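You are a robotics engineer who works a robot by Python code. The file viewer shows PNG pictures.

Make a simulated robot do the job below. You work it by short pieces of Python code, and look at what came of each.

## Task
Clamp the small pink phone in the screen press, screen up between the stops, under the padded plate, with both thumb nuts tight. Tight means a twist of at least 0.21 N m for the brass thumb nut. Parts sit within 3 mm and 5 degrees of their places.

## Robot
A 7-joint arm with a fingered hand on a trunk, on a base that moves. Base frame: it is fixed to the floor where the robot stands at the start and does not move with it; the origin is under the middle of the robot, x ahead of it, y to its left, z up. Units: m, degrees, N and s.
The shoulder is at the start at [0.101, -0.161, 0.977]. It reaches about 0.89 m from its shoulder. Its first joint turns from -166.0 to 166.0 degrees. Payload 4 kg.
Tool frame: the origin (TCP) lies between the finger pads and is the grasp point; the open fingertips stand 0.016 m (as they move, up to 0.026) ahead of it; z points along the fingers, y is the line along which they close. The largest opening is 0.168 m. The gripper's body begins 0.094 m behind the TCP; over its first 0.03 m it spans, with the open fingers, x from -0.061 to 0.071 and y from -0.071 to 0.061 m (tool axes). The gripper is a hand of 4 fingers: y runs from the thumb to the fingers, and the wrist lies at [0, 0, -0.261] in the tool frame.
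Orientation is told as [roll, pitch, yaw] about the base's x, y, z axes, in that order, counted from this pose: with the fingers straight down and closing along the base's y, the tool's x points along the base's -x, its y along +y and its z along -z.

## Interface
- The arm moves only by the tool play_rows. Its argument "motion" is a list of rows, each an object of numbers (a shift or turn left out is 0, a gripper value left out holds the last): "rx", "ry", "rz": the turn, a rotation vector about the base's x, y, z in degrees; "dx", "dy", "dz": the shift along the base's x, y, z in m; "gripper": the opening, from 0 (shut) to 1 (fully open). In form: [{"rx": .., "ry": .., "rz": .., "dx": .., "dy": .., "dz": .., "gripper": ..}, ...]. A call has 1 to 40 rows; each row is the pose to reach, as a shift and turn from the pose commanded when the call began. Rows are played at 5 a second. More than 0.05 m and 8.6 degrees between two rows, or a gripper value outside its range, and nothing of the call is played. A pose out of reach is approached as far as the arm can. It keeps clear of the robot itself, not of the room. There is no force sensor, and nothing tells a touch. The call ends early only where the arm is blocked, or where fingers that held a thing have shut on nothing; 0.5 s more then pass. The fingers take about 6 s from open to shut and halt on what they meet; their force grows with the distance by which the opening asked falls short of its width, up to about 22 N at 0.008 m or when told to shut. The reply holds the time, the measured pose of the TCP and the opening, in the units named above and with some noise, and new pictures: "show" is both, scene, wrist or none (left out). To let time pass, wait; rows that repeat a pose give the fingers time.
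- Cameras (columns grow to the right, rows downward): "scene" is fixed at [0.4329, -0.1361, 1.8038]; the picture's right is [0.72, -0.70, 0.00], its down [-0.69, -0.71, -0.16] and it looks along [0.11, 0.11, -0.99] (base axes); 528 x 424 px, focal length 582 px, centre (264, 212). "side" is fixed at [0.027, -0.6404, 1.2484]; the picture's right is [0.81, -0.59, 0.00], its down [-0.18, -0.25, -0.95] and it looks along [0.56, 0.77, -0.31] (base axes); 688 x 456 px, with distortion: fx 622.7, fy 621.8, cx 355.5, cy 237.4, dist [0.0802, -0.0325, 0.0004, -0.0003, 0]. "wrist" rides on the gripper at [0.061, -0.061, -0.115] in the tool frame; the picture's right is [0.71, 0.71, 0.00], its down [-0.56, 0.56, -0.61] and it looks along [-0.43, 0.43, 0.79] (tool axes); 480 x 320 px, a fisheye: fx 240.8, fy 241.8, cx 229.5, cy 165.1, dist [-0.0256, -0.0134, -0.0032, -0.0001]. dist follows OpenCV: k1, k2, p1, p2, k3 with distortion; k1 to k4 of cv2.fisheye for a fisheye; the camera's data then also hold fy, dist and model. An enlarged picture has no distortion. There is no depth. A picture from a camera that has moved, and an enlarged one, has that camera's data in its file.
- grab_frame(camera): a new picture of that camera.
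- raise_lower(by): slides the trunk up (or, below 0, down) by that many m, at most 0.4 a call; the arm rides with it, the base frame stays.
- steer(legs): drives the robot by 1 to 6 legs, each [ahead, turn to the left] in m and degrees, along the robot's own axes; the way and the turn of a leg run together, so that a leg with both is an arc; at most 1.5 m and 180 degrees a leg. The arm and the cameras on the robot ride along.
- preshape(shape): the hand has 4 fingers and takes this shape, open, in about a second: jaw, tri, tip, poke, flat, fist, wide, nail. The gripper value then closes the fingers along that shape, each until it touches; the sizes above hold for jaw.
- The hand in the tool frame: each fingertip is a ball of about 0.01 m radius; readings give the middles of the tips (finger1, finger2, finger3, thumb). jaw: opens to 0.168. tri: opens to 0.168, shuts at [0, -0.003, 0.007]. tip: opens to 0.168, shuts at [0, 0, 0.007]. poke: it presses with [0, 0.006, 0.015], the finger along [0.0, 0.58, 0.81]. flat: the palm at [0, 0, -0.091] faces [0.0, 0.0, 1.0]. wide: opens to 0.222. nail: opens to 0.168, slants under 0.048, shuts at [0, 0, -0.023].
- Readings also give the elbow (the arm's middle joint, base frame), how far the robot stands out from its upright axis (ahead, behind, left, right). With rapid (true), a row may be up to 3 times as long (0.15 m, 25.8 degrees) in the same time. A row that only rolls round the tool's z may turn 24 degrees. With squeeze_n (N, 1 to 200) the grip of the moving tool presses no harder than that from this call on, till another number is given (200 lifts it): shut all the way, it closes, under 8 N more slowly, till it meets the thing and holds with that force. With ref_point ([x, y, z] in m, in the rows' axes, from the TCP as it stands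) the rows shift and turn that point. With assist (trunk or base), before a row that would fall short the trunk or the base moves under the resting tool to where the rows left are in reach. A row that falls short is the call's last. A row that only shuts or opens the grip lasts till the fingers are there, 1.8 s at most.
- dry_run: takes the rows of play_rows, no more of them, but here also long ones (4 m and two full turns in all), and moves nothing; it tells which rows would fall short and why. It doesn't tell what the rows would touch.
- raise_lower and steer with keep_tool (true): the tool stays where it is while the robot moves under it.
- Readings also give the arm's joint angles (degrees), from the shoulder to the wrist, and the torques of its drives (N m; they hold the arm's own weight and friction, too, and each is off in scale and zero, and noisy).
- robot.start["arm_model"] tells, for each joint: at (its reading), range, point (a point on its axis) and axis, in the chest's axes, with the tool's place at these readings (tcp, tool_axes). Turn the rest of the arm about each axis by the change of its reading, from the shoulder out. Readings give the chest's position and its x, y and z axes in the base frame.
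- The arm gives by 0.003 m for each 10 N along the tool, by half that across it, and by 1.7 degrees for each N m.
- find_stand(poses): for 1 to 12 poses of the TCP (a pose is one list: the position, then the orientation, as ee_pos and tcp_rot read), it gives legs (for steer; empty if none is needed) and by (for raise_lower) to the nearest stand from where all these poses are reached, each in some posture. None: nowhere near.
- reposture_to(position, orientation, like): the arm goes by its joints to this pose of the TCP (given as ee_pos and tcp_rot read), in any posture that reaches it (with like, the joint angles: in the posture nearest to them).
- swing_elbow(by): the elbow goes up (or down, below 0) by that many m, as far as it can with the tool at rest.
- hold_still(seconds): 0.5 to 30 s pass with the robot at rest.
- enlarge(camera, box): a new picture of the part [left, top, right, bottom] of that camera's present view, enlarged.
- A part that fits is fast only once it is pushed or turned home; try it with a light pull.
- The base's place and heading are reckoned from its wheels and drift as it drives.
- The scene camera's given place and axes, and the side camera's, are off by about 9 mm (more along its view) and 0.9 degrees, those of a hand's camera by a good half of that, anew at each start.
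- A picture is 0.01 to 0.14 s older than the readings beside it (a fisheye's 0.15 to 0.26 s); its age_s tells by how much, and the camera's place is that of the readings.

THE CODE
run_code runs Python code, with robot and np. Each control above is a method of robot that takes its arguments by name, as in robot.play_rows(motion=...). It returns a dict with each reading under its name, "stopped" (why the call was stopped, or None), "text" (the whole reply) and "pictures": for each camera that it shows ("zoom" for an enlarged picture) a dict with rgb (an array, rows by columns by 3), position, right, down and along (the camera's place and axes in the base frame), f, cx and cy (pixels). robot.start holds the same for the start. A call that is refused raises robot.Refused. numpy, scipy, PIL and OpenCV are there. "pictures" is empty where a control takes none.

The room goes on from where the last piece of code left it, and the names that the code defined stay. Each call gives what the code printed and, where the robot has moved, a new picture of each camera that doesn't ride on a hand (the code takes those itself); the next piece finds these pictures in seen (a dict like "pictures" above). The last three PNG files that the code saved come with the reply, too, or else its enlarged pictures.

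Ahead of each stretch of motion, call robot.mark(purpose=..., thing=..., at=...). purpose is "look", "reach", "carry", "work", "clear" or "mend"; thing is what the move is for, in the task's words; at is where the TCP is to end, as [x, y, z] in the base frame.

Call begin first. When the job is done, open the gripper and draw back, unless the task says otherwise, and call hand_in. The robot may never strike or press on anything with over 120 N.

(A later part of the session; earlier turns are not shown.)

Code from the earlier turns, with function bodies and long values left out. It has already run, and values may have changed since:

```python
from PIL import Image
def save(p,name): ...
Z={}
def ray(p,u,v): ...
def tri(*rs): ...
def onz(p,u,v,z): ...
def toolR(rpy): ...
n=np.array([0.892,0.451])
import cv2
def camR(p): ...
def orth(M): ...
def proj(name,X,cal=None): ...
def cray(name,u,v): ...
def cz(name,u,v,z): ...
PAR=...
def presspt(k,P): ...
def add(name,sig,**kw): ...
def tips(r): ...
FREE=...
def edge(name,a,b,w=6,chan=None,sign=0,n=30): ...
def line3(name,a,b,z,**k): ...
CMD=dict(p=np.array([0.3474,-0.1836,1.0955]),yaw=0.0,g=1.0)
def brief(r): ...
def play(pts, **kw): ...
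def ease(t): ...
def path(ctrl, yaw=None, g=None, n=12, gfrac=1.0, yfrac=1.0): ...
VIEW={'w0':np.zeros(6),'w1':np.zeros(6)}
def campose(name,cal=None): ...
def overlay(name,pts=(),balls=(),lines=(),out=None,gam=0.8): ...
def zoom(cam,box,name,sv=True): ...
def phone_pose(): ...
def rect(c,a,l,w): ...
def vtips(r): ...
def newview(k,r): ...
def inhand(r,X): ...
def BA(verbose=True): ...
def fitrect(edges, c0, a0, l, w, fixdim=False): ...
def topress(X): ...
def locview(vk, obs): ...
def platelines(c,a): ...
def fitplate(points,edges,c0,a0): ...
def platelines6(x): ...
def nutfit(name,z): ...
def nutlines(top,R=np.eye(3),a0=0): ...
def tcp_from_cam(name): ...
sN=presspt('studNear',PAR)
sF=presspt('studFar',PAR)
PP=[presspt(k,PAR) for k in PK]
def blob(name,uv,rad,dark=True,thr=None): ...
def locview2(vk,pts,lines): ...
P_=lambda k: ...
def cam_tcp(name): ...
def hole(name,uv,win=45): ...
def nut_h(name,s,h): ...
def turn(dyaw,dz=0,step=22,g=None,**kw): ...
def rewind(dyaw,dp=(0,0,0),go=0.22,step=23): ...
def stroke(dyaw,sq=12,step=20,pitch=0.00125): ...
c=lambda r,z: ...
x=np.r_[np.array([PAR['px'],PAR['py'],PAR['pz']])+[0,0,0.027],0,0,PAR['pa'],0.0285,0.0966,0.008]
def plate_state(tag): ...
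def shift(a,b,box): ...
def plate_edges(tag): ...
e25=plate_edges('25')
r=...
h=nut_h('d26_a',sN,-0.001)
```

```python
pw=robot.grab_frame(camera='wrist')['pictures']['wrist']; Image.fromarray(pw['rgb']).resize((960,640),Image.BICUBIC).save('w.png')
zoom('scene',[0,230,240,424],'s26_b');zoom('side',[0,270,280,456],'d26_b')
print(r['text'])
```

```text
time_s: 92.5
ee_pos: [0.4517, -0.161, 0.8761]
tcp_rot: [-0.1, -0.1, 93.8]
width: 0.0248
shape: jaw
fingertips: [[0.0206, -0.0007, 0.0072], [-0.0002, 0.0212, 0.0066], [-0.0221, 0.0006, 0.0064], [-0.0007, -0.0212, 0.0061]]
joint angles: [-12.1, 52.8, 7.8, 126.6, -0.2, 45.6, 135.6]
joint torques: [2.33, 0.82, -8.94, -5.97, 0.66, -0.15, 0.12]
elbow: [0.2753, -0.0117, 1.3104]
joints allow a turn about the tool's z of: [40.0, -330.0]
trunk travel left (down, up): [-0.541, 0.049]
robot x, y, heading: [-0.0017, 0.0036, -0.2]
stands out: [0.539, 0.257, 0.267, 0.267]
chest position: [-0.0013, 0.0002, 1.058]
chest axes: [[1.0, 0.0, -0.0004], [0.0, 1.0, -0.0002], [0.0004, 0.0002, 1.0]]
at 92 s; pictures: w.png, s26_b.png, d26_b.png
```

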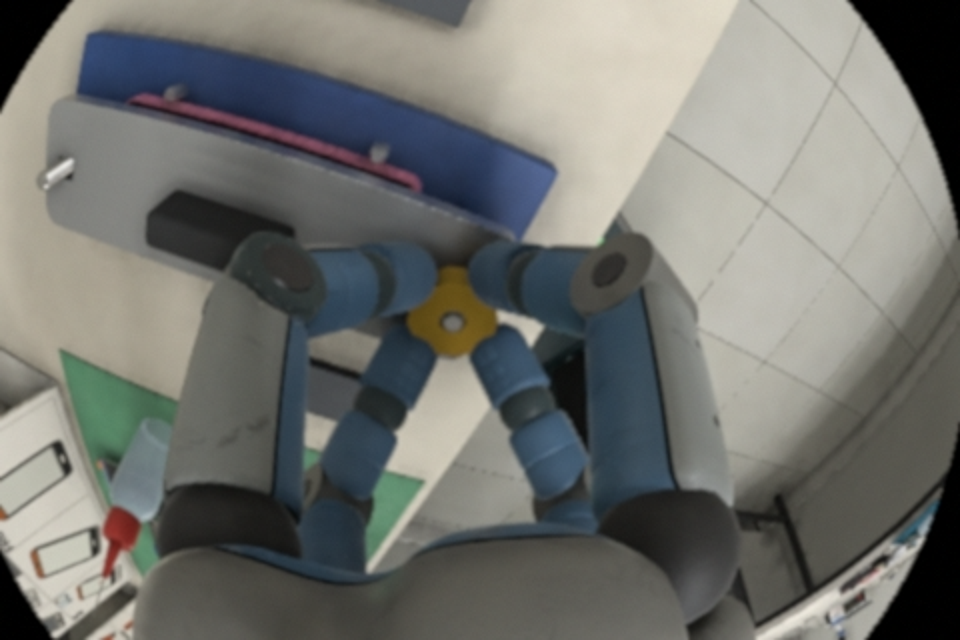

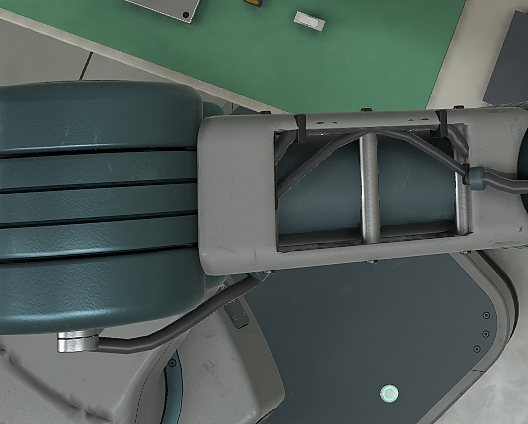

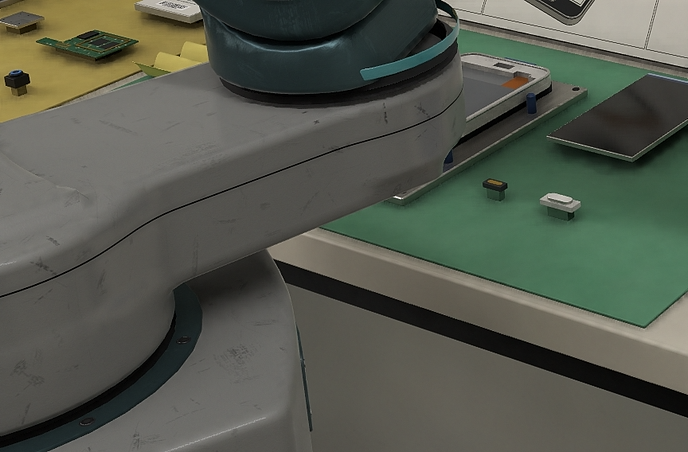

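```python
for uv in((183,340),(87,420)): print(tri(cray('s26_b',173,363),cray('d26_b',*uv)))
Image.fromarray(Z['w0_body']['rgb']).crop((140,220,400,480)).resize((1040,1040),Image.BICUBIC).save('w.png')
for uv in [(250,410),(228,392),(180,275),(205,252),(290,392),(340,366),(380,347)]: 
    x=cz('w0_body',*uv,0.87); print(uv,x,x[:2]@n)
for uv in [(0,137),(25,138),(65,152),(105,176),(145,207),(265,400)]:
    x=cz('s_body',*uv,0.86); print(uv,x,x[:2]@n)
print([cz('s_body',*uv,0.8205)[:2]@n for uv in [(0,52),(200,125),(528,240)]])
```

```text
(array([ 0.1289, -0.0348,  0.894 ]), [np.float64(0.0002288223050685403), np.float64(0.00022882230506857001)])
(array([ 0.1034, -0.0262,  0.8598]), [np.float64(0.014343409224259163), np.float64(0.014343409224259238)])
(250, 410) [0.1585 0.2025 0.87  ] 0.23276568270253245
(228, 392) [0.177  0.1239 0.87  ] 0.21377016107377553
(180, 275) [ 0.1636 -0.1223  0.87  ] 0.09082103552872188
(205, 252) [ 0.1299 -0.1226  0.87  ] 0.06058491491780189
(290, 392) [0.0913 0.21   0.87  ] 0.17614255822705588
(340, 366) [0.0177 0.2093 0.87  ] 0.11023915771969017
(380, 347) [-0.0328  0.2131  0.87  ] 0.066825530701393
(0, 137) [0.1433 0.194  0.86  ] 0.21528510890872635
(25, 138) [0.1572 0.1793 0.86  ] 0.2210975442770594
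(65, 152) [0.1731 0.1482 0.86  ] 0.221228439511208
(105, 176) [0.1837 0.1113 0.86  ] 0.21400783144827576
(145, 207) [0.1905 0.0704 0.86  ] 0.20172707154763192
(265, 400) [ 0.16   -0.1061  0.86  ] 0.09492024184330117
[np.float64(0.27694258592925436), np.float64(0.27464857190337916), np.float64(0.27460029744323783)]
at 92 s; pictures: w.png
```

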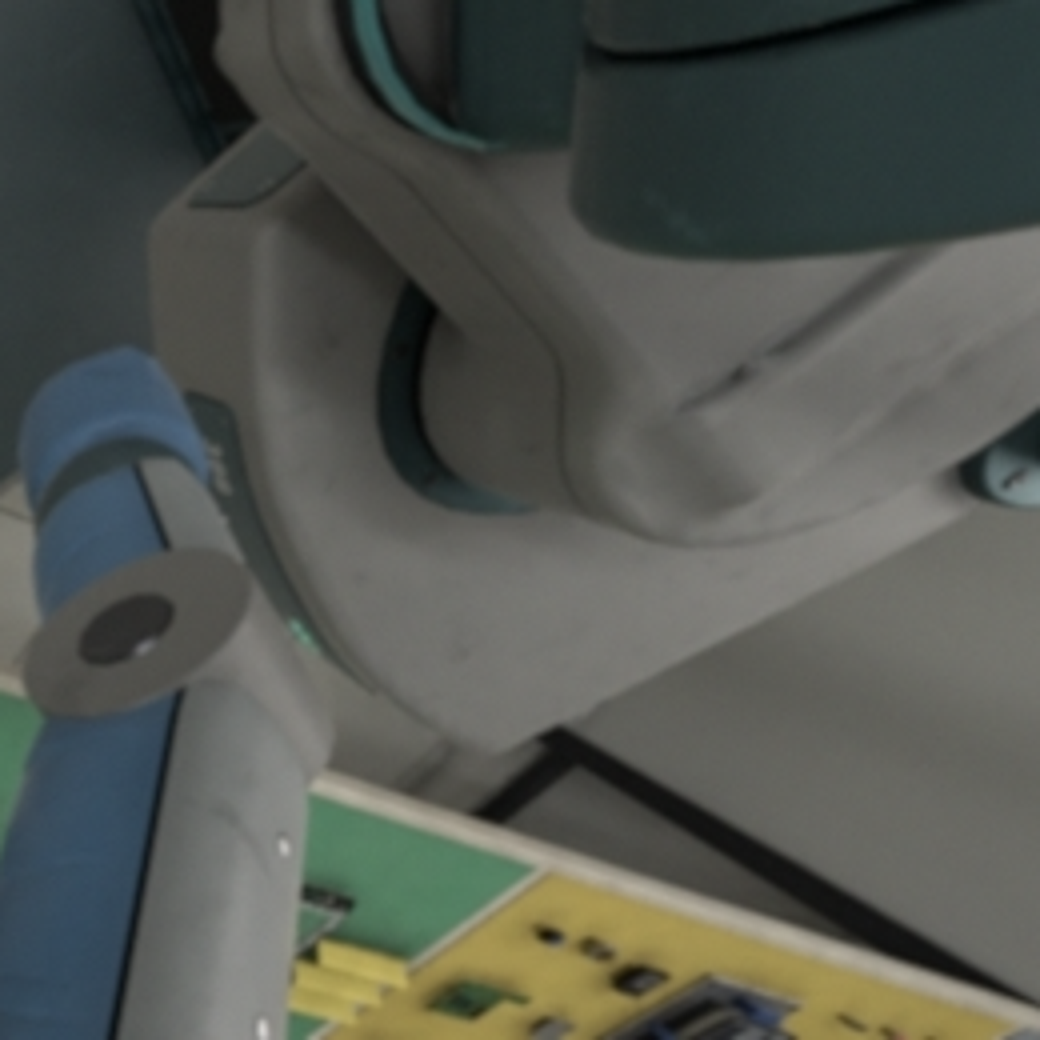

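```python
print(tri(cray('s_body',265,400),cray('w0_body',178,277)))
print(tri(cray('s26_b',285,398),cray('w0_body',178,277)))
print(cz('w0_body',205.5,277.5,0.894))
# nearest things to the bench edge on the left
p=robot.start['pictures']['scene']; Z['s_full']=p
for uv in [(86,241),(33,222),(25,203),(115,231),(141,240)]:
    x=cz('s_full',*uv,0.823); print(uv,x,x[:2]@n)
im=Image.open('w1.png').crop((330,0,480,320)).resize((450,960),Image.BICUBIC); im=np.clip((np.array(im)/255.)**0.6*255,0,255).astype(np.uint8); Image.fromarray(im).save('w.png')
```

```text
(array([ 0.1501, -0.1047,  0.8229]), [np.float64(0.0006834578973873588), np.float64(0.000683457897387366)])
(array([ 0.1499, -0.1044,  0.8222]), [np.float64(0.0006954526764987654), np.float64(0.0006954526764987824)])
[ 0.1496 -0.105   0.894 ]
(86, 241) [0.2842 0.1579 0.823 ] 0.3246999025047797
(33, 222) [0.2403 0.2468 0.823 ] 0.32568319696743503
(25, 203) [0.2521 0.2819 0.823 ] 0.35202219309061467
(115, 231) [0.3315 0.1359 0.823 ] 0.35697355922800716
(141, 240) [0.3531 0.0931 0.823 ] 0.35691763789687153
at 92 s; pictures: w.png
```

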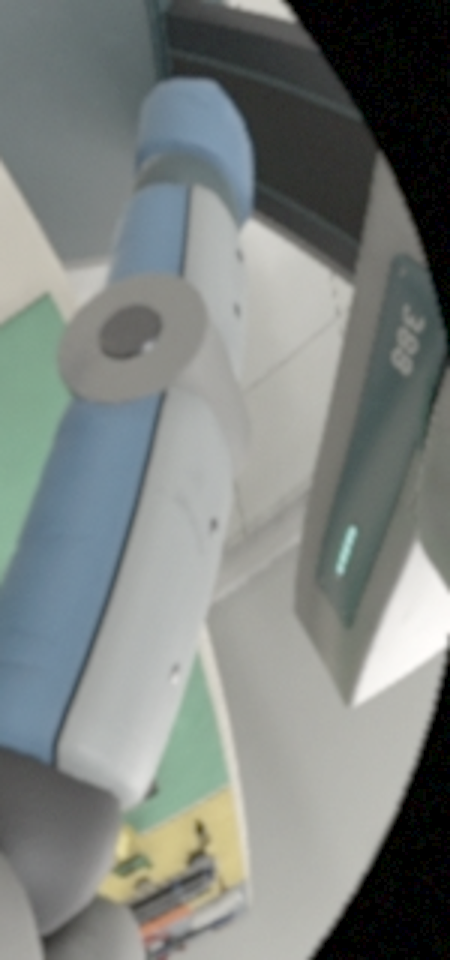

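```python
NEAR_CMD=CMD['p'].copy()
robot.mark(purpose='clear',thing='brass thumb nut',at=list(CMD['p']+[0,0,0.04]))
r=play([(CMD['p'],CMD['yaw'],0.25)]); 
r=robot.raise_lower(by=0.04); brief(r); CMD['p']=CMD['p']+[0,0,0.04]
robot.mark(purpose='reach',thing='second brass thumb nut',at=[0.812,-0.108,0.84])
r=robot.steer(legs=[[0.078,0]]); print(r['text']); r27=r
zoom('side',[350,320,500,440],'d27_b')
```

```text
{'stopped': None, 'time_s': 94.6, 'ee_pos': [0.4512, -0.1622, 0.9167], 'tcp_rot': [0.0, -0.1, 94.1], 'width': 0.0427, 'fingertips': [[0.0307, 0.0004, 0.007], [-0.0005, 0.0308, 0.0071], [-0.0306, 0.0003, 0.0066], [0.0004, -0.0306, 0.005]], 'joint angles': [-13.5, 54.7, 8.4, 125.6, -0.1, 46.0, 134.8], 'joint torques': [0.93, -0.09, -8.46, -5.17, 0.03, 0.09, 0.06]}
time_s: 95.9
ee_pos: [0.5318, -0.1615, 0.9168]
tcp_rot: [0.0, -0.1, 94.0]
width: 0.0427
shape: jaw
fingertips: [[0.0307, 0.0004, 0.007], [-0.0005, 0.0308, 0.0071], [-0.0306, 0.0003, 0.0066], [0.0004, -0.0306, 0.005]]
joint angles: [-13.5, 54.7, 8.4, 125.6, -0.1, 46.0, 134.8]
joint torques: [0.76, -0.07, -8.28, -4.99, 0.07, 0.05, 0.06]
elbow: [0.3588, -0.0115, 1.3508]
trunk travel left (down, up): [-0.581, 0.009]
robot x, y, heading: [0.0792, 0.001, 0.2]
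stands out: [0.54, 0.255, 0.267, 0.267]
chest position: [0.0798, 0.0, 1.0971]
chest axes: [[1.0, -0.0008, -0.0007], [0.0008, 1.0, 0.0], [0.0007, 0.0, 1.0]]
at 96 s; pictures: scene, side, d27_b.png
```

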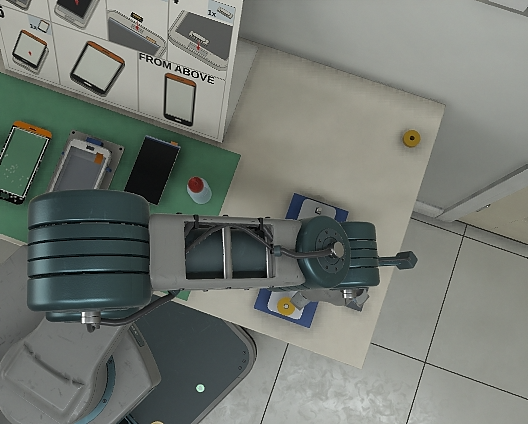

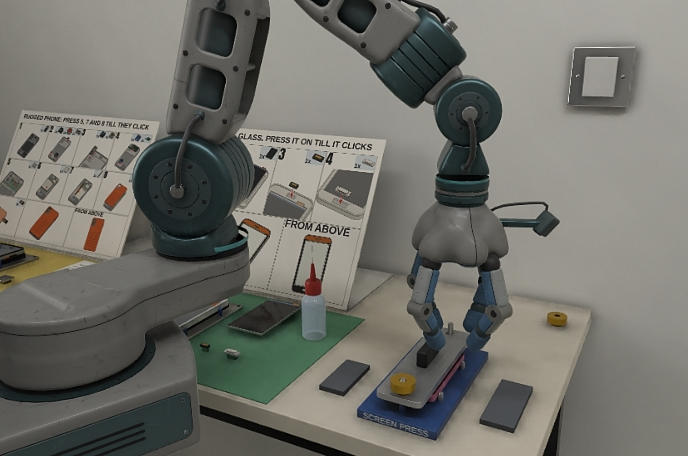

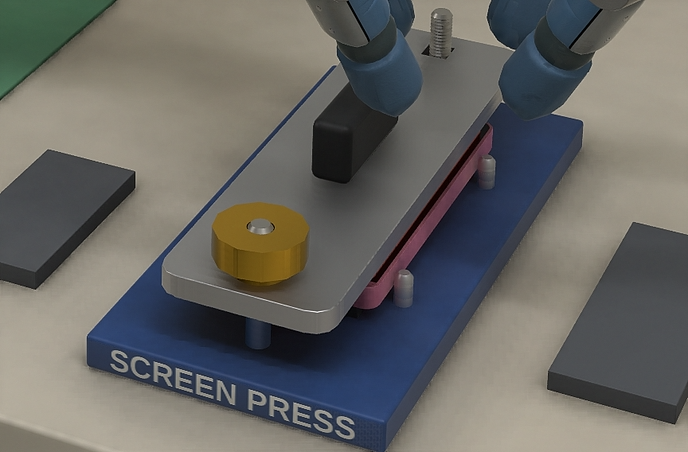

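```python
CMD['p']=CMD['p']+[0.0805,0,0]
nB=FREE['nutB']; hov=np.array([nB[0]+0.001,nB[1],0.862]); q=CMD['p'].copy(); y0=CMD['yaw']
def trap(t,a=0.15):
    t=np.clip(t,0,1); v=1/(1-a)
    return v*t*t/(2*a) if t<a else 1-v*(1-t)**2/(2*a) if t>1-a else v*(t-a/2)
pts=path([q+[0.06,0.01,0.008],hov+[-0.03,0,0.07],hov+[0,0,0.025],hov],n=26)
pts=[(p,y0+(-98-y0)*trap((i+1)/24),None) for i,(p,y,g) in enumerate(pts)]
r=play(pts,dry=True)
if 'every row' in r['text']:
    r=play(pts); brief(r); r28=r; newview('w28',r28)
    zoom('side',[510,275,600,340],'d28_a',0);zoom('wrist',[170,100,300,240],'w28_a',0)
    B=[(x,0.01) for x in tips(r28)]
    overlay('d28_a',lines=nutlines(nB,a0=np.radians(7))[:2],balls=B);overlay('w28_a',lines=nutlines(nB,a0=np.radians(7))[:2])
```

```text
every row is in reach
fingertips at the last pose, as now bent (base frame): [[0.816, -0.078, 0.855], [0.842, -0.113, 0.855], [0.807, -0.139, 0.855], [0.781, -0.104, 0.856]]
{'stopped': None, 'time_s': 101.2, 'ee_pos': [0.8111, -0.1087, 0.8618], 'tcp_rot': [-0.3, -0.3, -97.9], 'width': 0.0427, 'fingertips': [[0.0307, 0.0004, 0.007], [-0.0005, 0.0308, 0.0071], [-0.0306, 0.0003, 0.0066], [0.0004, -0.0306, 0.005]], 'joint angles': [6.9, 2.8, 57.3, 57.1, 0.4, 65.9, -2.3], 'joint torques': [0.22, 0.05, -16.77, -5.52, 0.0, -0.01, 0.1]}
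at 101 s; pictures: scene, side, d28_a.png, w28_a.png
```

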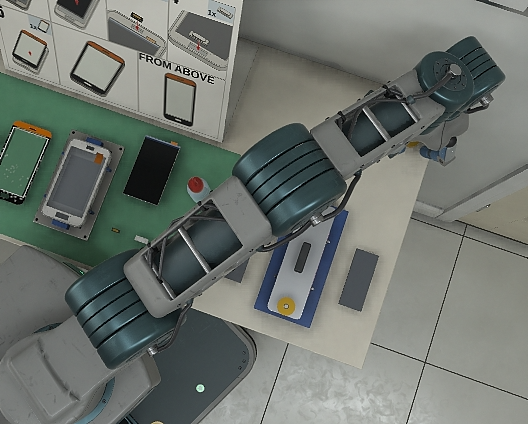

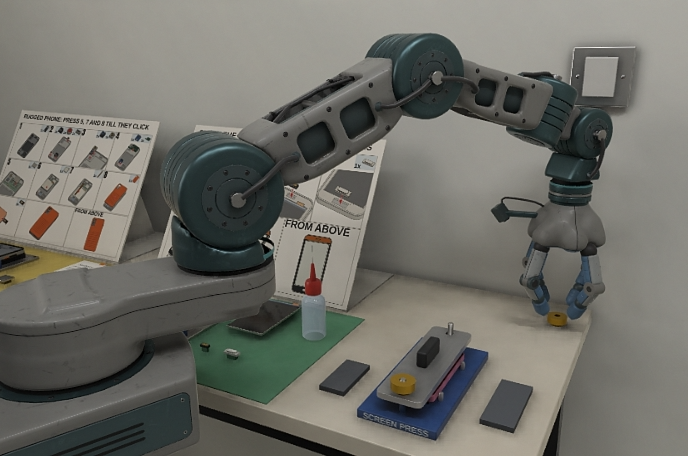

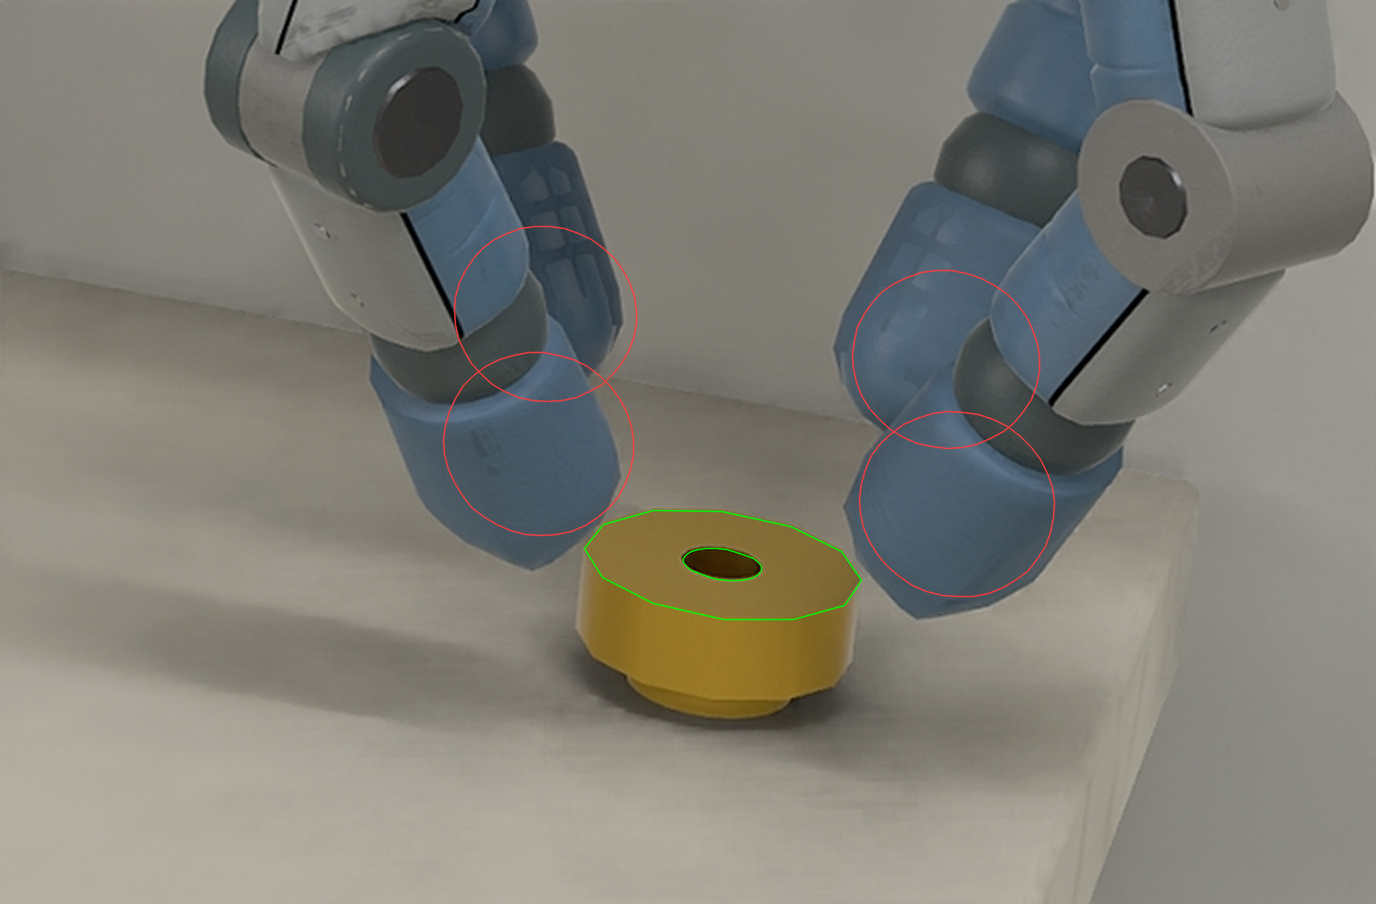

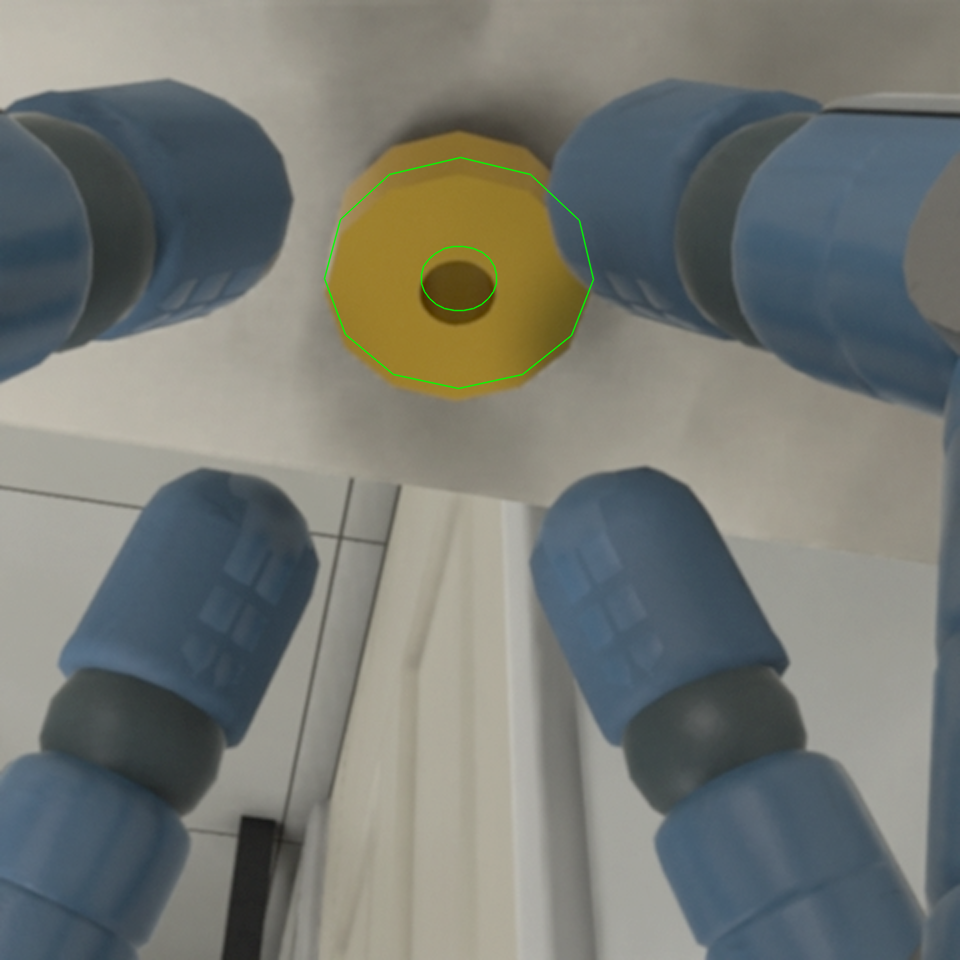

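```python
def rel(name,uv,z):
    VIEW.pop(name.split('_')[0],None)
    c_,Rt=tcp_from_cam(name); o,d=cray(name,*uv)
    # z: depth of the point under the TCP
    X=o+d*((c_[2]-z)-o[2])/d[2]; return X-c_,(X-c_)@Rt
for nm,uv in (('w21_a',(211.08,284.39)),('w24_a',(210.7,283.4)),('w17_a',(213.1,282.6)),('w14_a',(214.5,211))): print(nm,rel(nm,uv,0.003)[1])
uv=hole('w28_a',(229,146)); 
for dz in (0.0245,0.0255,0.0265): print(dz,rel('w28_a',uv,dz), rel('w12_a',(207,148.5),dz)[0])
d=rel('w28_a',uv,0.0255)[0]
tgt=np.array([CMD['p'][0]+d[0],CMD['p'][1]+d[1],0.8405])
robot.mark(purpose='reach',thing='second brass thumb nut',at=list(tgt))
r=play(path([[tgt[0],tgt[1],0.858],[tgt[0],tgt[1],0.852],tgt],n=7)); brief(r); r29=r
zoom('side',[510,280,600,345],'d29_a');zoom('wrist',[170,100,300,240],'w29_a')
uv=hole('w29_a',(212,202)); print(uv,rel('w29_a',uv,0.0042))
```

```text
w21_a [-0.0016  0.0002  0.003 ]
w24_a [-0.0015 -0.0001  0.003 ]
w17_a [-0.001   0.0001  0.003 ]
w14_a [-0.0011  0.0006  0.003 ]
0.0245 (array([ 0.0016,  0.002 , -0.0245]), array([0.0022, 0.0014, 0.0245])) [ 0.0017 -0.0012 -0.0245]
0.0255 (array([ 0.0019,  0.0015, -0.0255]), array([0.0018, 0.0019, 0.0255])) [ 0.0022 -0.0007 -0.0255]
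0.0265 (array([ 0.0023,  0.001 , -0.0265]), array([0.0013, 0.0023, 0.0265])) [ 0.0026 -0.0003 -0.0265]
{'stopped': None, 'time_s': 102.9, 'ee_pos': [0.8136, -0.1077, 0.8408], 'tcp_rot': [-0.3, -0.3, -98.0], 'width': 0.0427, 'fingertips': [[0.0307, 0.0004, 0.007], [-0.0005, 0.0308, 0.0071], [-0.0306, 0.0003, 0.0066], [0.0004, -0.0306, 0.005]], 'joint angles': [6.9, 2.7, 60.2, 56.0, 0.4, 64.1, -2.0], 'joint torques': [0.76, -0.22, -16.41, -5.83, 0.0, 0.0, 0.07]}
[214.0568 199.5646] (array([-0.0009,  0.0003, -0.0042]), array([ 0.0002, -0.0009,  0.0042]))
at 103 s; pictures: scene, side, d29_a.png, w29_a.png
```

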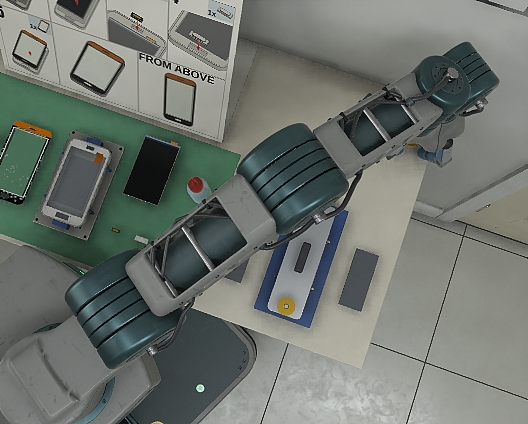

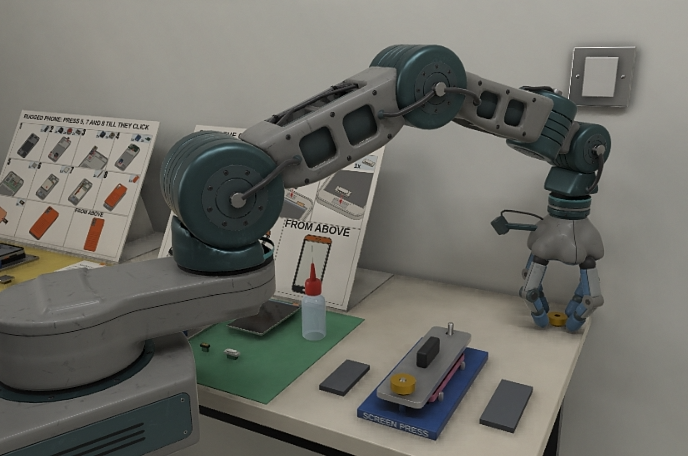

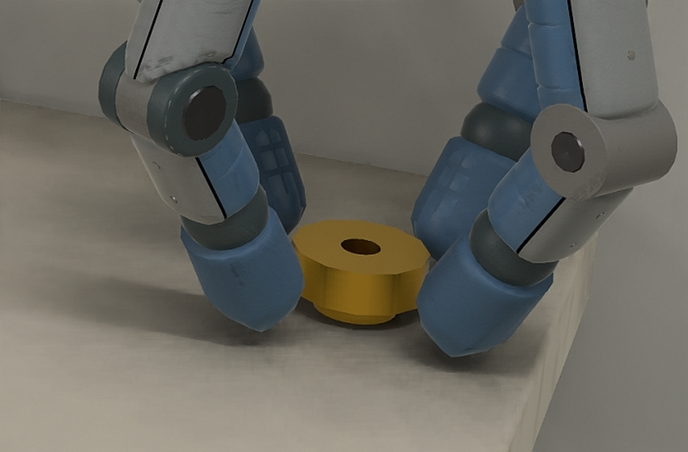

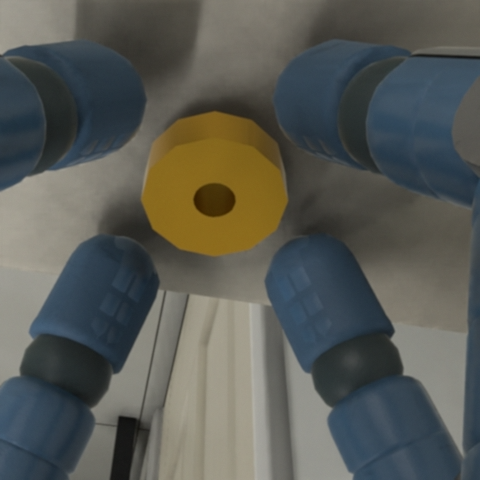

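```python
q=CMD['p']-[0.0003,0,0.0013]
r=play([(q,CMD['yaw'],0.23),(q,CMD['yaw'],0.0)],squeeze_n=12); brief(r)
zoom('wrist',[170,100,300,240],'w30_a',0); print(hole('w30_a',(212,208)))
if 0.021<r['width']<0.029:
    hov=np.array([sF[0]+0.0015,sF[1]+0.0005,0.8975]); p0=CMD['p'].copy(); y0=CMD['yaw']
    robot.mark(purpose='carry',thing='second brass thumb nut',at=[hov[0],hov[1],0.882])
    pts=path([p0+[0,0,0.06],p0+[-0.03,0,0.10],hov+[0.02,0,0.03],hov+[0,0,0.02],hov],n=18)
    pts=[(p,y0+(-1-y0)*trap((i-0.5)/16),None) for i,(p,y,g) in enumerate(pts)]
    r=play(pts); brief(r); r31=r; newview('w31',r31)
    zoom('side',[410,285,490,355],'d31_a');zoom('wrist',[170,80,300,220],'w31_a');zoom('wrist',[110,10,360,270],'w31_b',0)
    overlay('w31_b',pts=PP)
    print(proj('d31_a',sF),proj('w31_a',sF))
```

```text
{'stopped': None, 'time_s': 104.6, 'ee_pos': [0.8127, -0.107, 0.8384], 'tcp_rot': [-0.3, -0.3, -98.0], 'width': 0.0257, 'fingertips': [[0.021, 0.0002, 0.0061], [-0.0013, 0.0216, 0.0058], [-0.021, -0.0001, 0.0065], [0.0007, -0.0208, 0.0056]], 'joint angles': [6.8, 2.7, 60.3, 56.5, 0.4, 63.6, -1.9], 'joint torques': [0.64, -0.11, -16.87, -5.82, 0.04, 0.09, 0.05]}
[212.144  207.2799]
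{'stopped': None, 'time_s': 108.7, 'ee_pos': [0.6, -0.0866, 0.8981], 'tcp_rot': [-0.4, -0.1, -1.1], 'width': 0.0268, 'fingertips': [[0.0209, -0.0003, 0.0052], [-0.0013, 0.0216, 0.0058], [-0.021, -0.0001, 0.0065], [0.0007, -0.0208, 0.0056]], 'joint angles': [21.8, -17.4, 11.7, 126.1, 0.3, 42.0, -93.5], 'joint torques': [0.21, -0.1, -9.0, -4.58, 0.09, 0.03, 0.09]}
[348.8409 243.7337] [216.6974 228.246 ]
at 109 s; pictures: scene, side, d31_a.png, w31_a.png, w31_b.png
```

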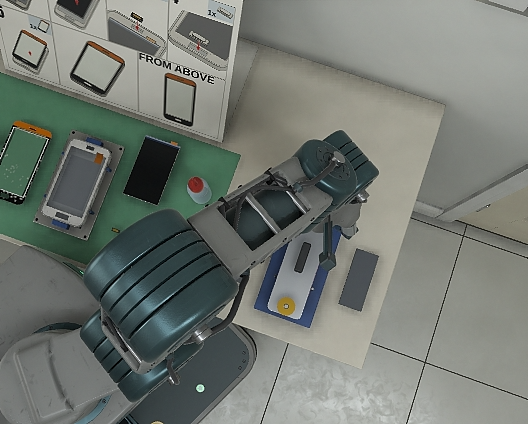

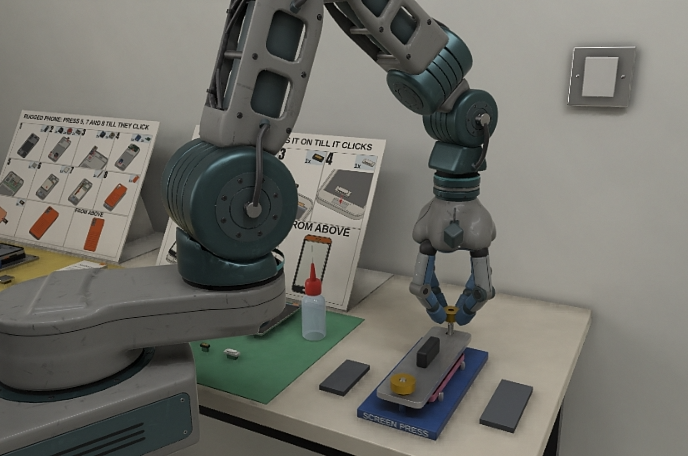

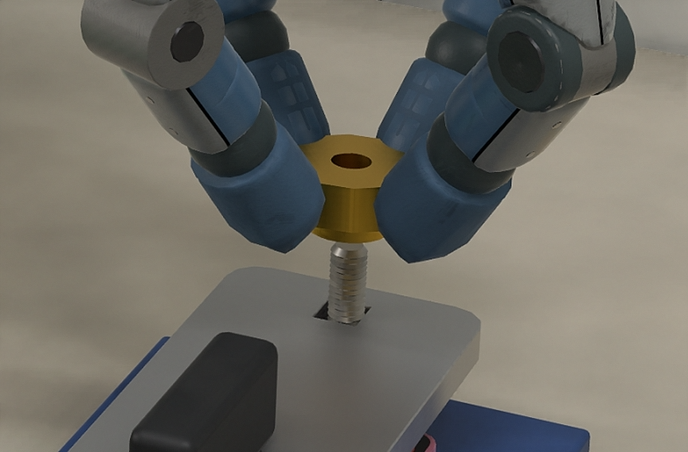

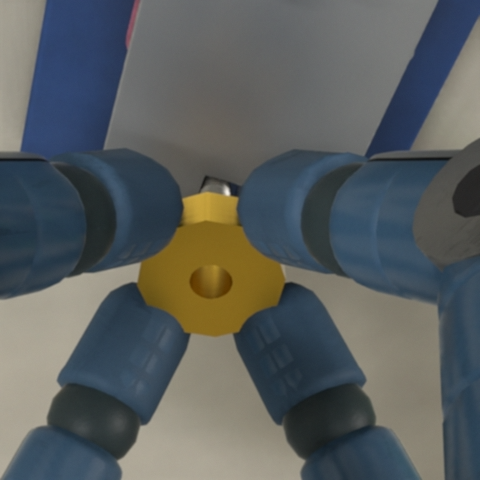

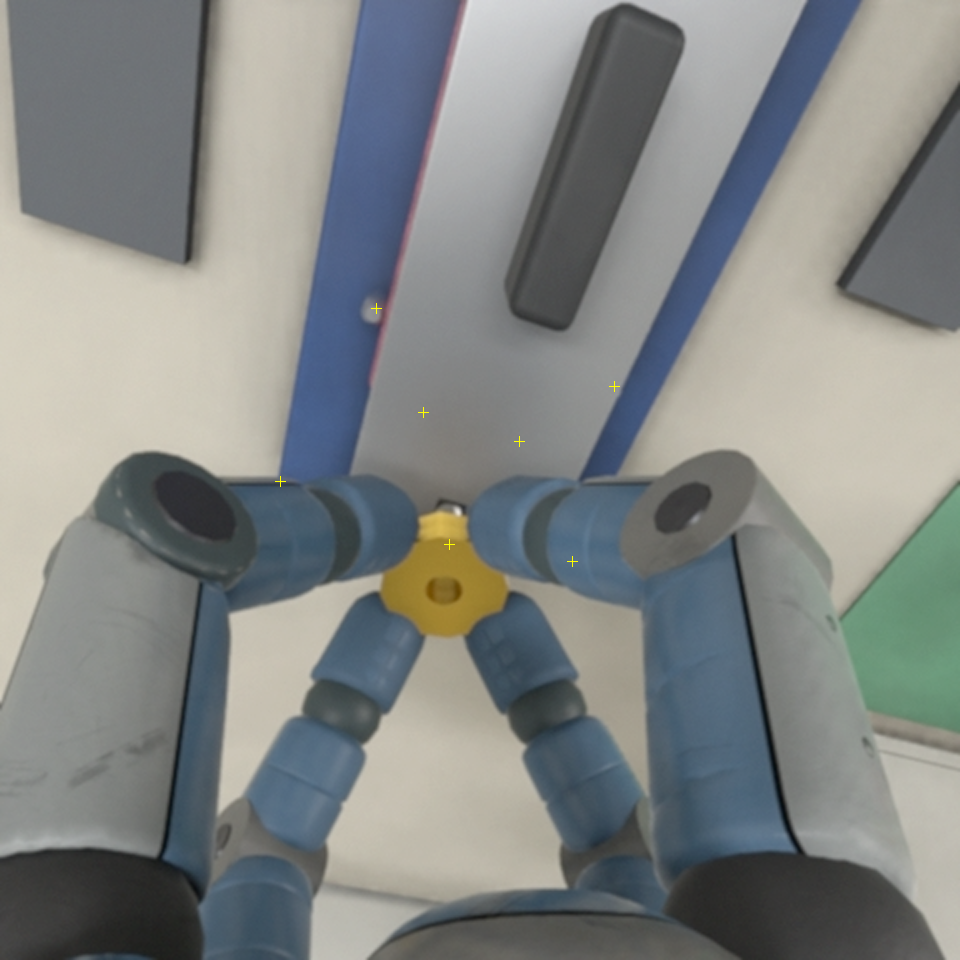

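```python
# riser corners as extra landmarks (top faces), from the scene and side pictures
rz=[tri(cray('s6_press',420.5,177),cray('d12_b',635,222))[0],tri(cray('s6_press',114,156),cray('d12_b',135,171.5))[0]]; print(rz)
rz.append(cz('s6_press',488,200,rz[0][2]))
locview2('w31',[('w31_b',P_('p4'),(186,156.5)),('w31_b',rz[0],(93,131.5)),('w31_b',rz[2],(10.5,106))],
 [('w31_b',P_('baseNR'),P_('baseFR'),edge('w31_b',(179,10),(143,228),w=3)),('w31_b',P_('baseNL'),P_('baseFL'),edge('w31_b',(425,12),(315,226),w=3))])
a=blob('w31_a',(211,281.5),(21,17));b=blob('d31_a',(351,161),(20,8.5));print(a,b)
x,e=tri(cray('w31_a',*a[:2]),cray('d31_a',*b[:2])); print(x,e,x-sF)
zz=0.8352+0.0003+(0.8975-0.8392)
print(cz('d31_a',*b[:2],zz)-sF, cz('w31_a',*a[:2],zz)-sF)
c_,Rt=cam_tcp('w31_a'); print('in hand',(x-c_)@Rt, c_-sF, CMD['p']-sF)
```

```text
[array([ 0.607 , -0.1757,  0.8273]), array([ 0.4915, -0.0464,  0.8271])]
w31 [-0.0015 -0.0001 -0.0011] [-0.0168 -0.04    0.0493] res [-0.1  0.2 -2.2 -0.1 -0.2 -0.5  0.9  1.  -0.8  0.3]
[210.4738 281.3526  21.3052  16.8794] [351.1852 160.7391  20.1267   7.6486]
[ 0.5991 -0.088   0.8946] [np.float64(0.00019635185015054853), np.float64(0.00019635185015048787)] [-0.002  -0.0017  0.0205]
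[-0.0008 -0.0003  0.0197] [-0.0014 -0.0014  0.0197]
in hand [-0.0006 -0.0007  0.0023] [-0.0026 -0.001   0.0228] [0.0015 0.0005 0.0234]
at 109 s; pictures: none, as the robot has not moved
```

```python
q=CMD['p']+[0.0018,0.0015,0]
r=play([(np.array([q[0],q[1],z]),-1,None) for z in (0.8965,0.8948,0.893,0.8915,0.890,0.8888)]); brief(r); r32=r; newview('w32',r32)
zoom('side',[410,285,490,355],'d32_a');zoom('wrist',[170,80,300,220],'w32_a')
print(hole('w32_a',(211,281)));nut_h('d32_a',sF,0.012)
```

```text
{'stopped': None, 'time_s': 110.4, 'ee_pos': [0.6033, -0.0862, 0.8896], 'tcp_rot': [-0.3, -0.1, -1.2], 'width': 0.0271, 'fingertips': [[0.0209, -0.0003, 0.0052], [-0.0005, 0.0199, 0.0062], [-0.021, -0.0001, 0.0065], [0.0007, -0.0208, 0.0056]], 'joint angles': [21.6, -17.3, 13.5, 125.9, 0.3, 40.6, -93.3], 'joint torques': [0.67, -0.11, -9.09, -4.62, 0.08, -0.01, 0.07]}
[211.1374 281.3336]
hole [353.9413 191.2662] rel stud top [ 0.0004 -0.0004  0.0123]
at 110 s; pictures: scene, side, d32_a.png, w32_a.png
```

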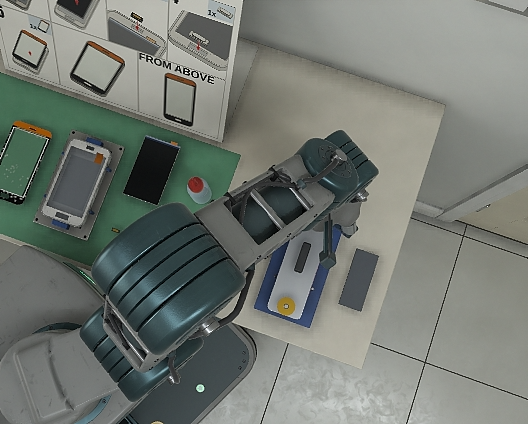

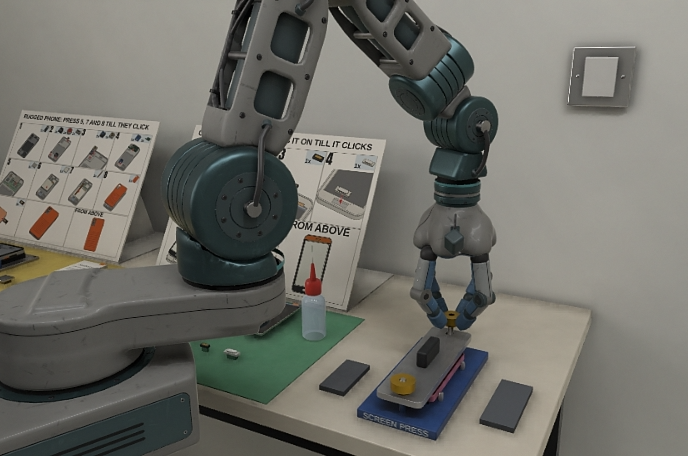

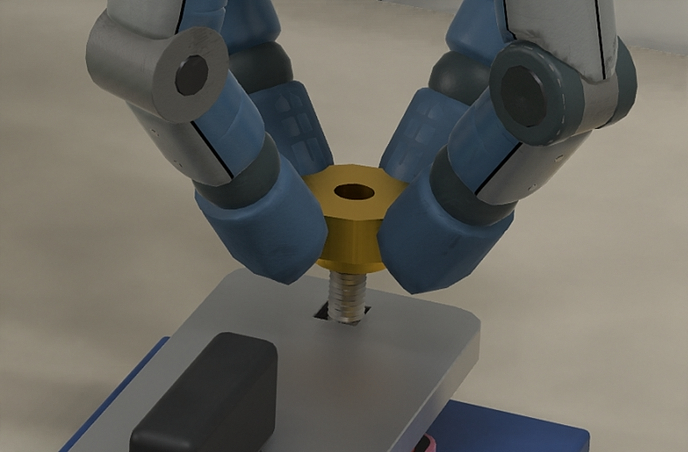

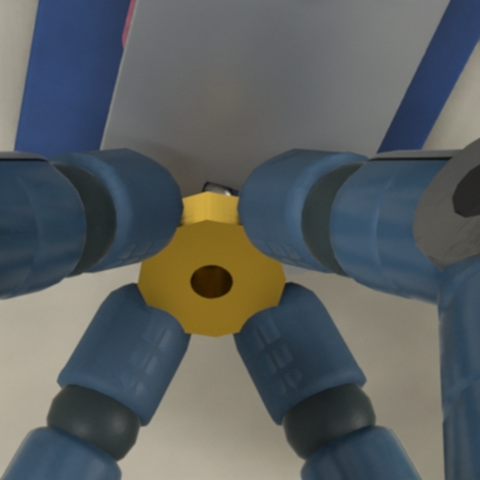

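```python
q=CMD['p']+[-0.0004,0.0004,0]
r=play([(np.array([q[0],q[1],z]),-1,None) for z in (0.8878,0.8863,0.8848,0.8833,0.882,0.881)]); brief(r)
zoom('side',[410,285,490,355],'d33_a',0);zoom('wrist',[170,80,300,220],'w33_a')
hw=hole('w33_a',(211,281)); h=nut_h('d33_a',sF,0.0045); print(hw)
if h is not None and h[2]<0.0056 and abs(hw[1]-281.3)<3:
    robot.mark(purpose='work',thing='second brass thumb nut',at=list(CMD['p']-[0,0,0.002]))
    q=CMD['p'].copy(); y0=CMD['yaw']
    pts=[(q-[0,0,0.0013*min(1,i/4)+0.00125*18*i/360],y0-18*i,None) for i in range(1,16)]
    r=play(pts); brief(r); print(r['joints allow a turn about the tool\'s z of'])
    zoom('side',[410,285,490,355],'d34_a');zoom('wrist',[170,80,300,220],'w34_a')
    print(hole('w34_a',(211,281))); h=nut_h('d34_a',sF,0.003)
```

```text
{'stopped': None, 'time_s': 112.1, 'ee_pos': [0.6028, -0.0848, 0.8801], 'tcp_rot': [-0.3, -0.1, -1.2], 'width': 0.0273, 'fingertips': [[0.0207, 0.0002, 0.0063], [-0.0001, 0.0211, 0.0049], [-0.0198, -0.0003, 0.0063], [0.0007, -0.0208, 0.0056]], 'joint angles': [21.6, -17.4, 14.6, 126.4, 0.3, 38.9, -93.3], 'joint torques': [0.01, -0.13, -9.49, -4.91, 0.02, 0.04, 0.08]}
hole [349.9895 227.853 ] rel stud top [ 0.0001 -0.0001  0.0037]
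[210.4849 280.1332]
{'stopped': None, 'time_s': 115.6, 'ee_pos': [0.6026, -0.086, 0.8792], 'tcp_rot': [-0.1, -0.4, 88.9], 'width': 0.0261, 'fingertips': [[0.0207, 0.0002, 0.0063], [0.0005, 0.02, 0.006], [-0.0198, -0.0003, 0.0063], [0.0007, -0.0208, 0.0056]], 'joint angles': [-15.8, 39.6, 18.4, 121.1, -0.5, 40.6, 157.7], 'joint torques': [-0.05, 0.1, -9.23, -3.94, -0.07, -0.07, 0.13]}
[20.0, -350.0]
[211.4297 280.7098]
no hole
at 116 s; pictures: scene, side, w33_a.png, d34_a.png, w34_a.png
```

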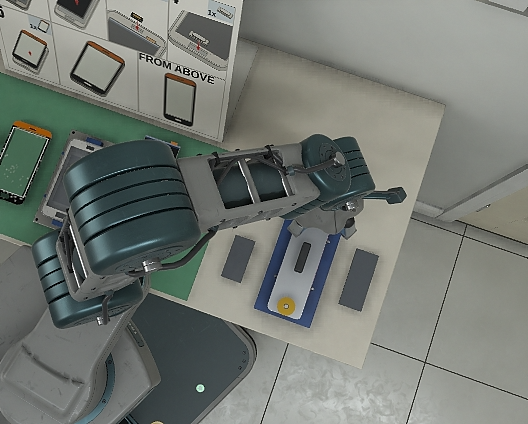

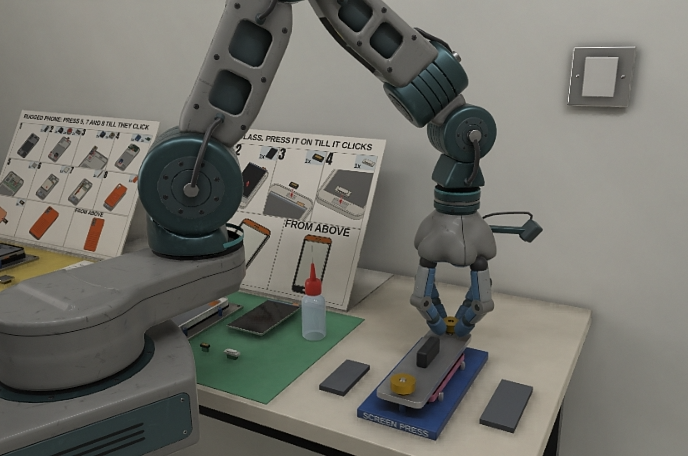

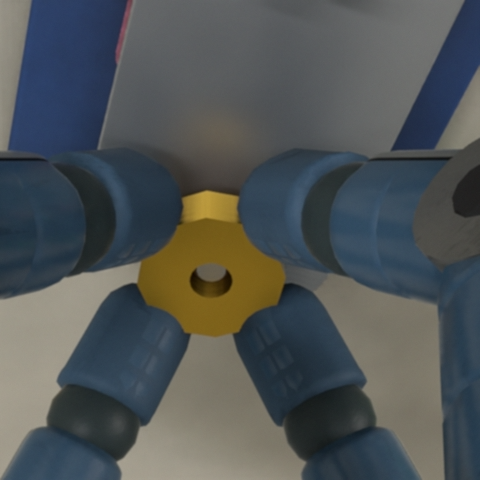

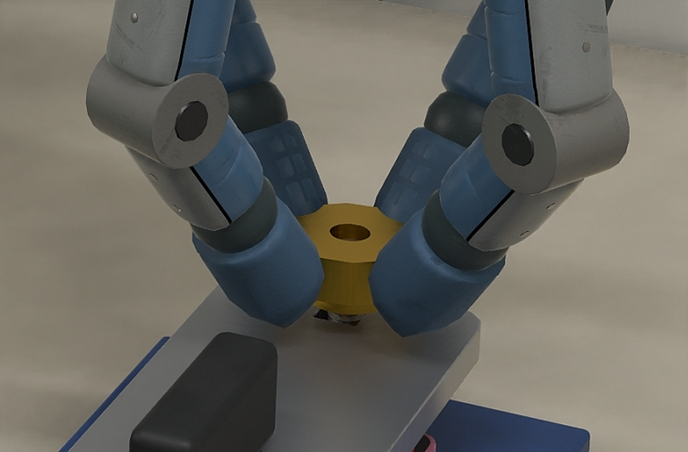

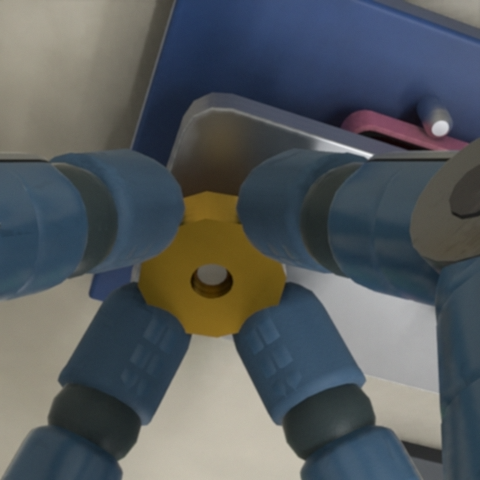

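```python
def nut_h2(name,s,h,rad):
    b=blob(name,proj(name,s+[0,0,h]),rad); b=blob(name,b[:2],rad)
    o,d=cray(name,*b[:2]); x,e=tri((o,d),(s,np.array([0,0,1.]))); y=o+d*((x-o)@d); print('hole',b,'rel',y-s); return y-s
nut_h2('d34_a',sF,0.0026,(20,8))
robot.mark(purpose='work',thing='second brass thumb nut',at=list(CMD['p']-[0,0,0.002]))
hh=0.0026
for k in range(3):
    r=rewind(333 if k==0 else 330,(0,0,0.0016 if k==0 else 0))
    if r['stopped']: break
    zoom('wrist',[170,80,300,220],'w35_a',k==0); hw=hole('w35_a',(211,284)); print('open',hw,r['joint angles'],r['joint torques'])
    if hw is None or np.abs(hw-[211,284]).max()>9: break
    r=stroke(-330); brief(r); hh-=0.00115
    zoom('side',[410,285,490,355],'d35_a');zoom('wrist',[170,80,300,220],'w35_b'); nut_h2('d35_a',sF,hh,(20,8))
    if r['stopped'] or r['joint torques'][6]>0.19: break
```

```text
hole [349.6287 232.0385  20.1527   8.5349] rel [ 0.     -0.      0.0027]
open [213.0637 279.6313] [29.7, -29.4, 16.4, 123.9, 0.2, 39.7, -152.9] [0.95, -0.24, -9.29, -4.39, 0.05, 0.01, 0.03]
{'stopped': None, 'time_s': 124.6, 'ee_pos': [0.6035, -0.085, 0.8785], 'tcp_rot': [-0.3, -0.2, 91.9], 'width': 0.0222, 'fingertips': [[0.0219, -0.0006, 0.0068], [-0.0004, 0.0219, 0.007], [-0.0203, 0.0004, 0.0061], [-0.0001, -0.0195, 0.0063]], 'joint angles': [-15.8, 39.4, 18.3, 121.2, -0.4, 40.3, 154.7], 'joint torques': [0.57, 0.87, -9.59, -2.95, 0.53, 0.85, 0.12]}
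hole [349.4506 236.777   20.0616   8.7357] rel [ 0.     -0.      0.0016]
open [211.9319 281.3538] [29.6, -29.2, 16.5, 124.1, 0.2, 39.3, -153.0] [1.07, -0.23, -9.36, -4.58, -0.02, 0.01, 0.01]
{'stopped': None, 'time_s': 134.2, 'ee_pos': [0.6023, -0.0844, 0.8762], 'tcp_rot': [0.0, 0.1, 92.3], 'width': 0.0249, 'fingertips': [[0.0218, -0.0003, 0.0059], [0.0003, 0.0216, 0.0071], [-0.02, 0.0004, 0.0064], [0.0008, -0.0205, 0.0058]], 'joint angles': [-16.0, 39.3, 18.6, 121.3, 0.0, 40.2, 154.4], 'joint torques': [0.67, -0.53, -11.5, -5.64, -0.07, 0.17, 0.04]}
hole [348.9402 241.5317  20.2675   8.2441] rel [-0.      0.      0.0005]
open [211.5951 277.4613] [29.5, -28.9, 16.6, 124.3, 0.0, 39.0, -152.8] [0.61, -0.02, -9.19, -4.21, 0.07, -0.09, 0.07]
{'stopped': None, 'time_s': 144.1, 'ee_pos': [0.6016, -0.0856, 0.876], 'tcp_rot': [-0.1, 0.0, 91.7], 'width': 0.0269, 'fingertips': [[0.0206, -0.0006, 0.0061], [-0.0004, 0.0194, 0.0059], [-0.0204, 0.0, 0.0061], [-0.0006, -0.0207, 0.0052]], 'joint angles': [-16.2, 39.6, 18.8, 121.3, -0.1, 39.8, 154.9], 'joint torques': [-0.76, -0.45, -11.14, -5.12, -0.57, -0.28, 0.08]}
hole [348.8315 246.844   20.2102   9.5155] rel [ 0.     -0.     -0.0007]
at 144 s; pictures: scene, side, w35_a.png, d35_a.png, w35_b.png
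```

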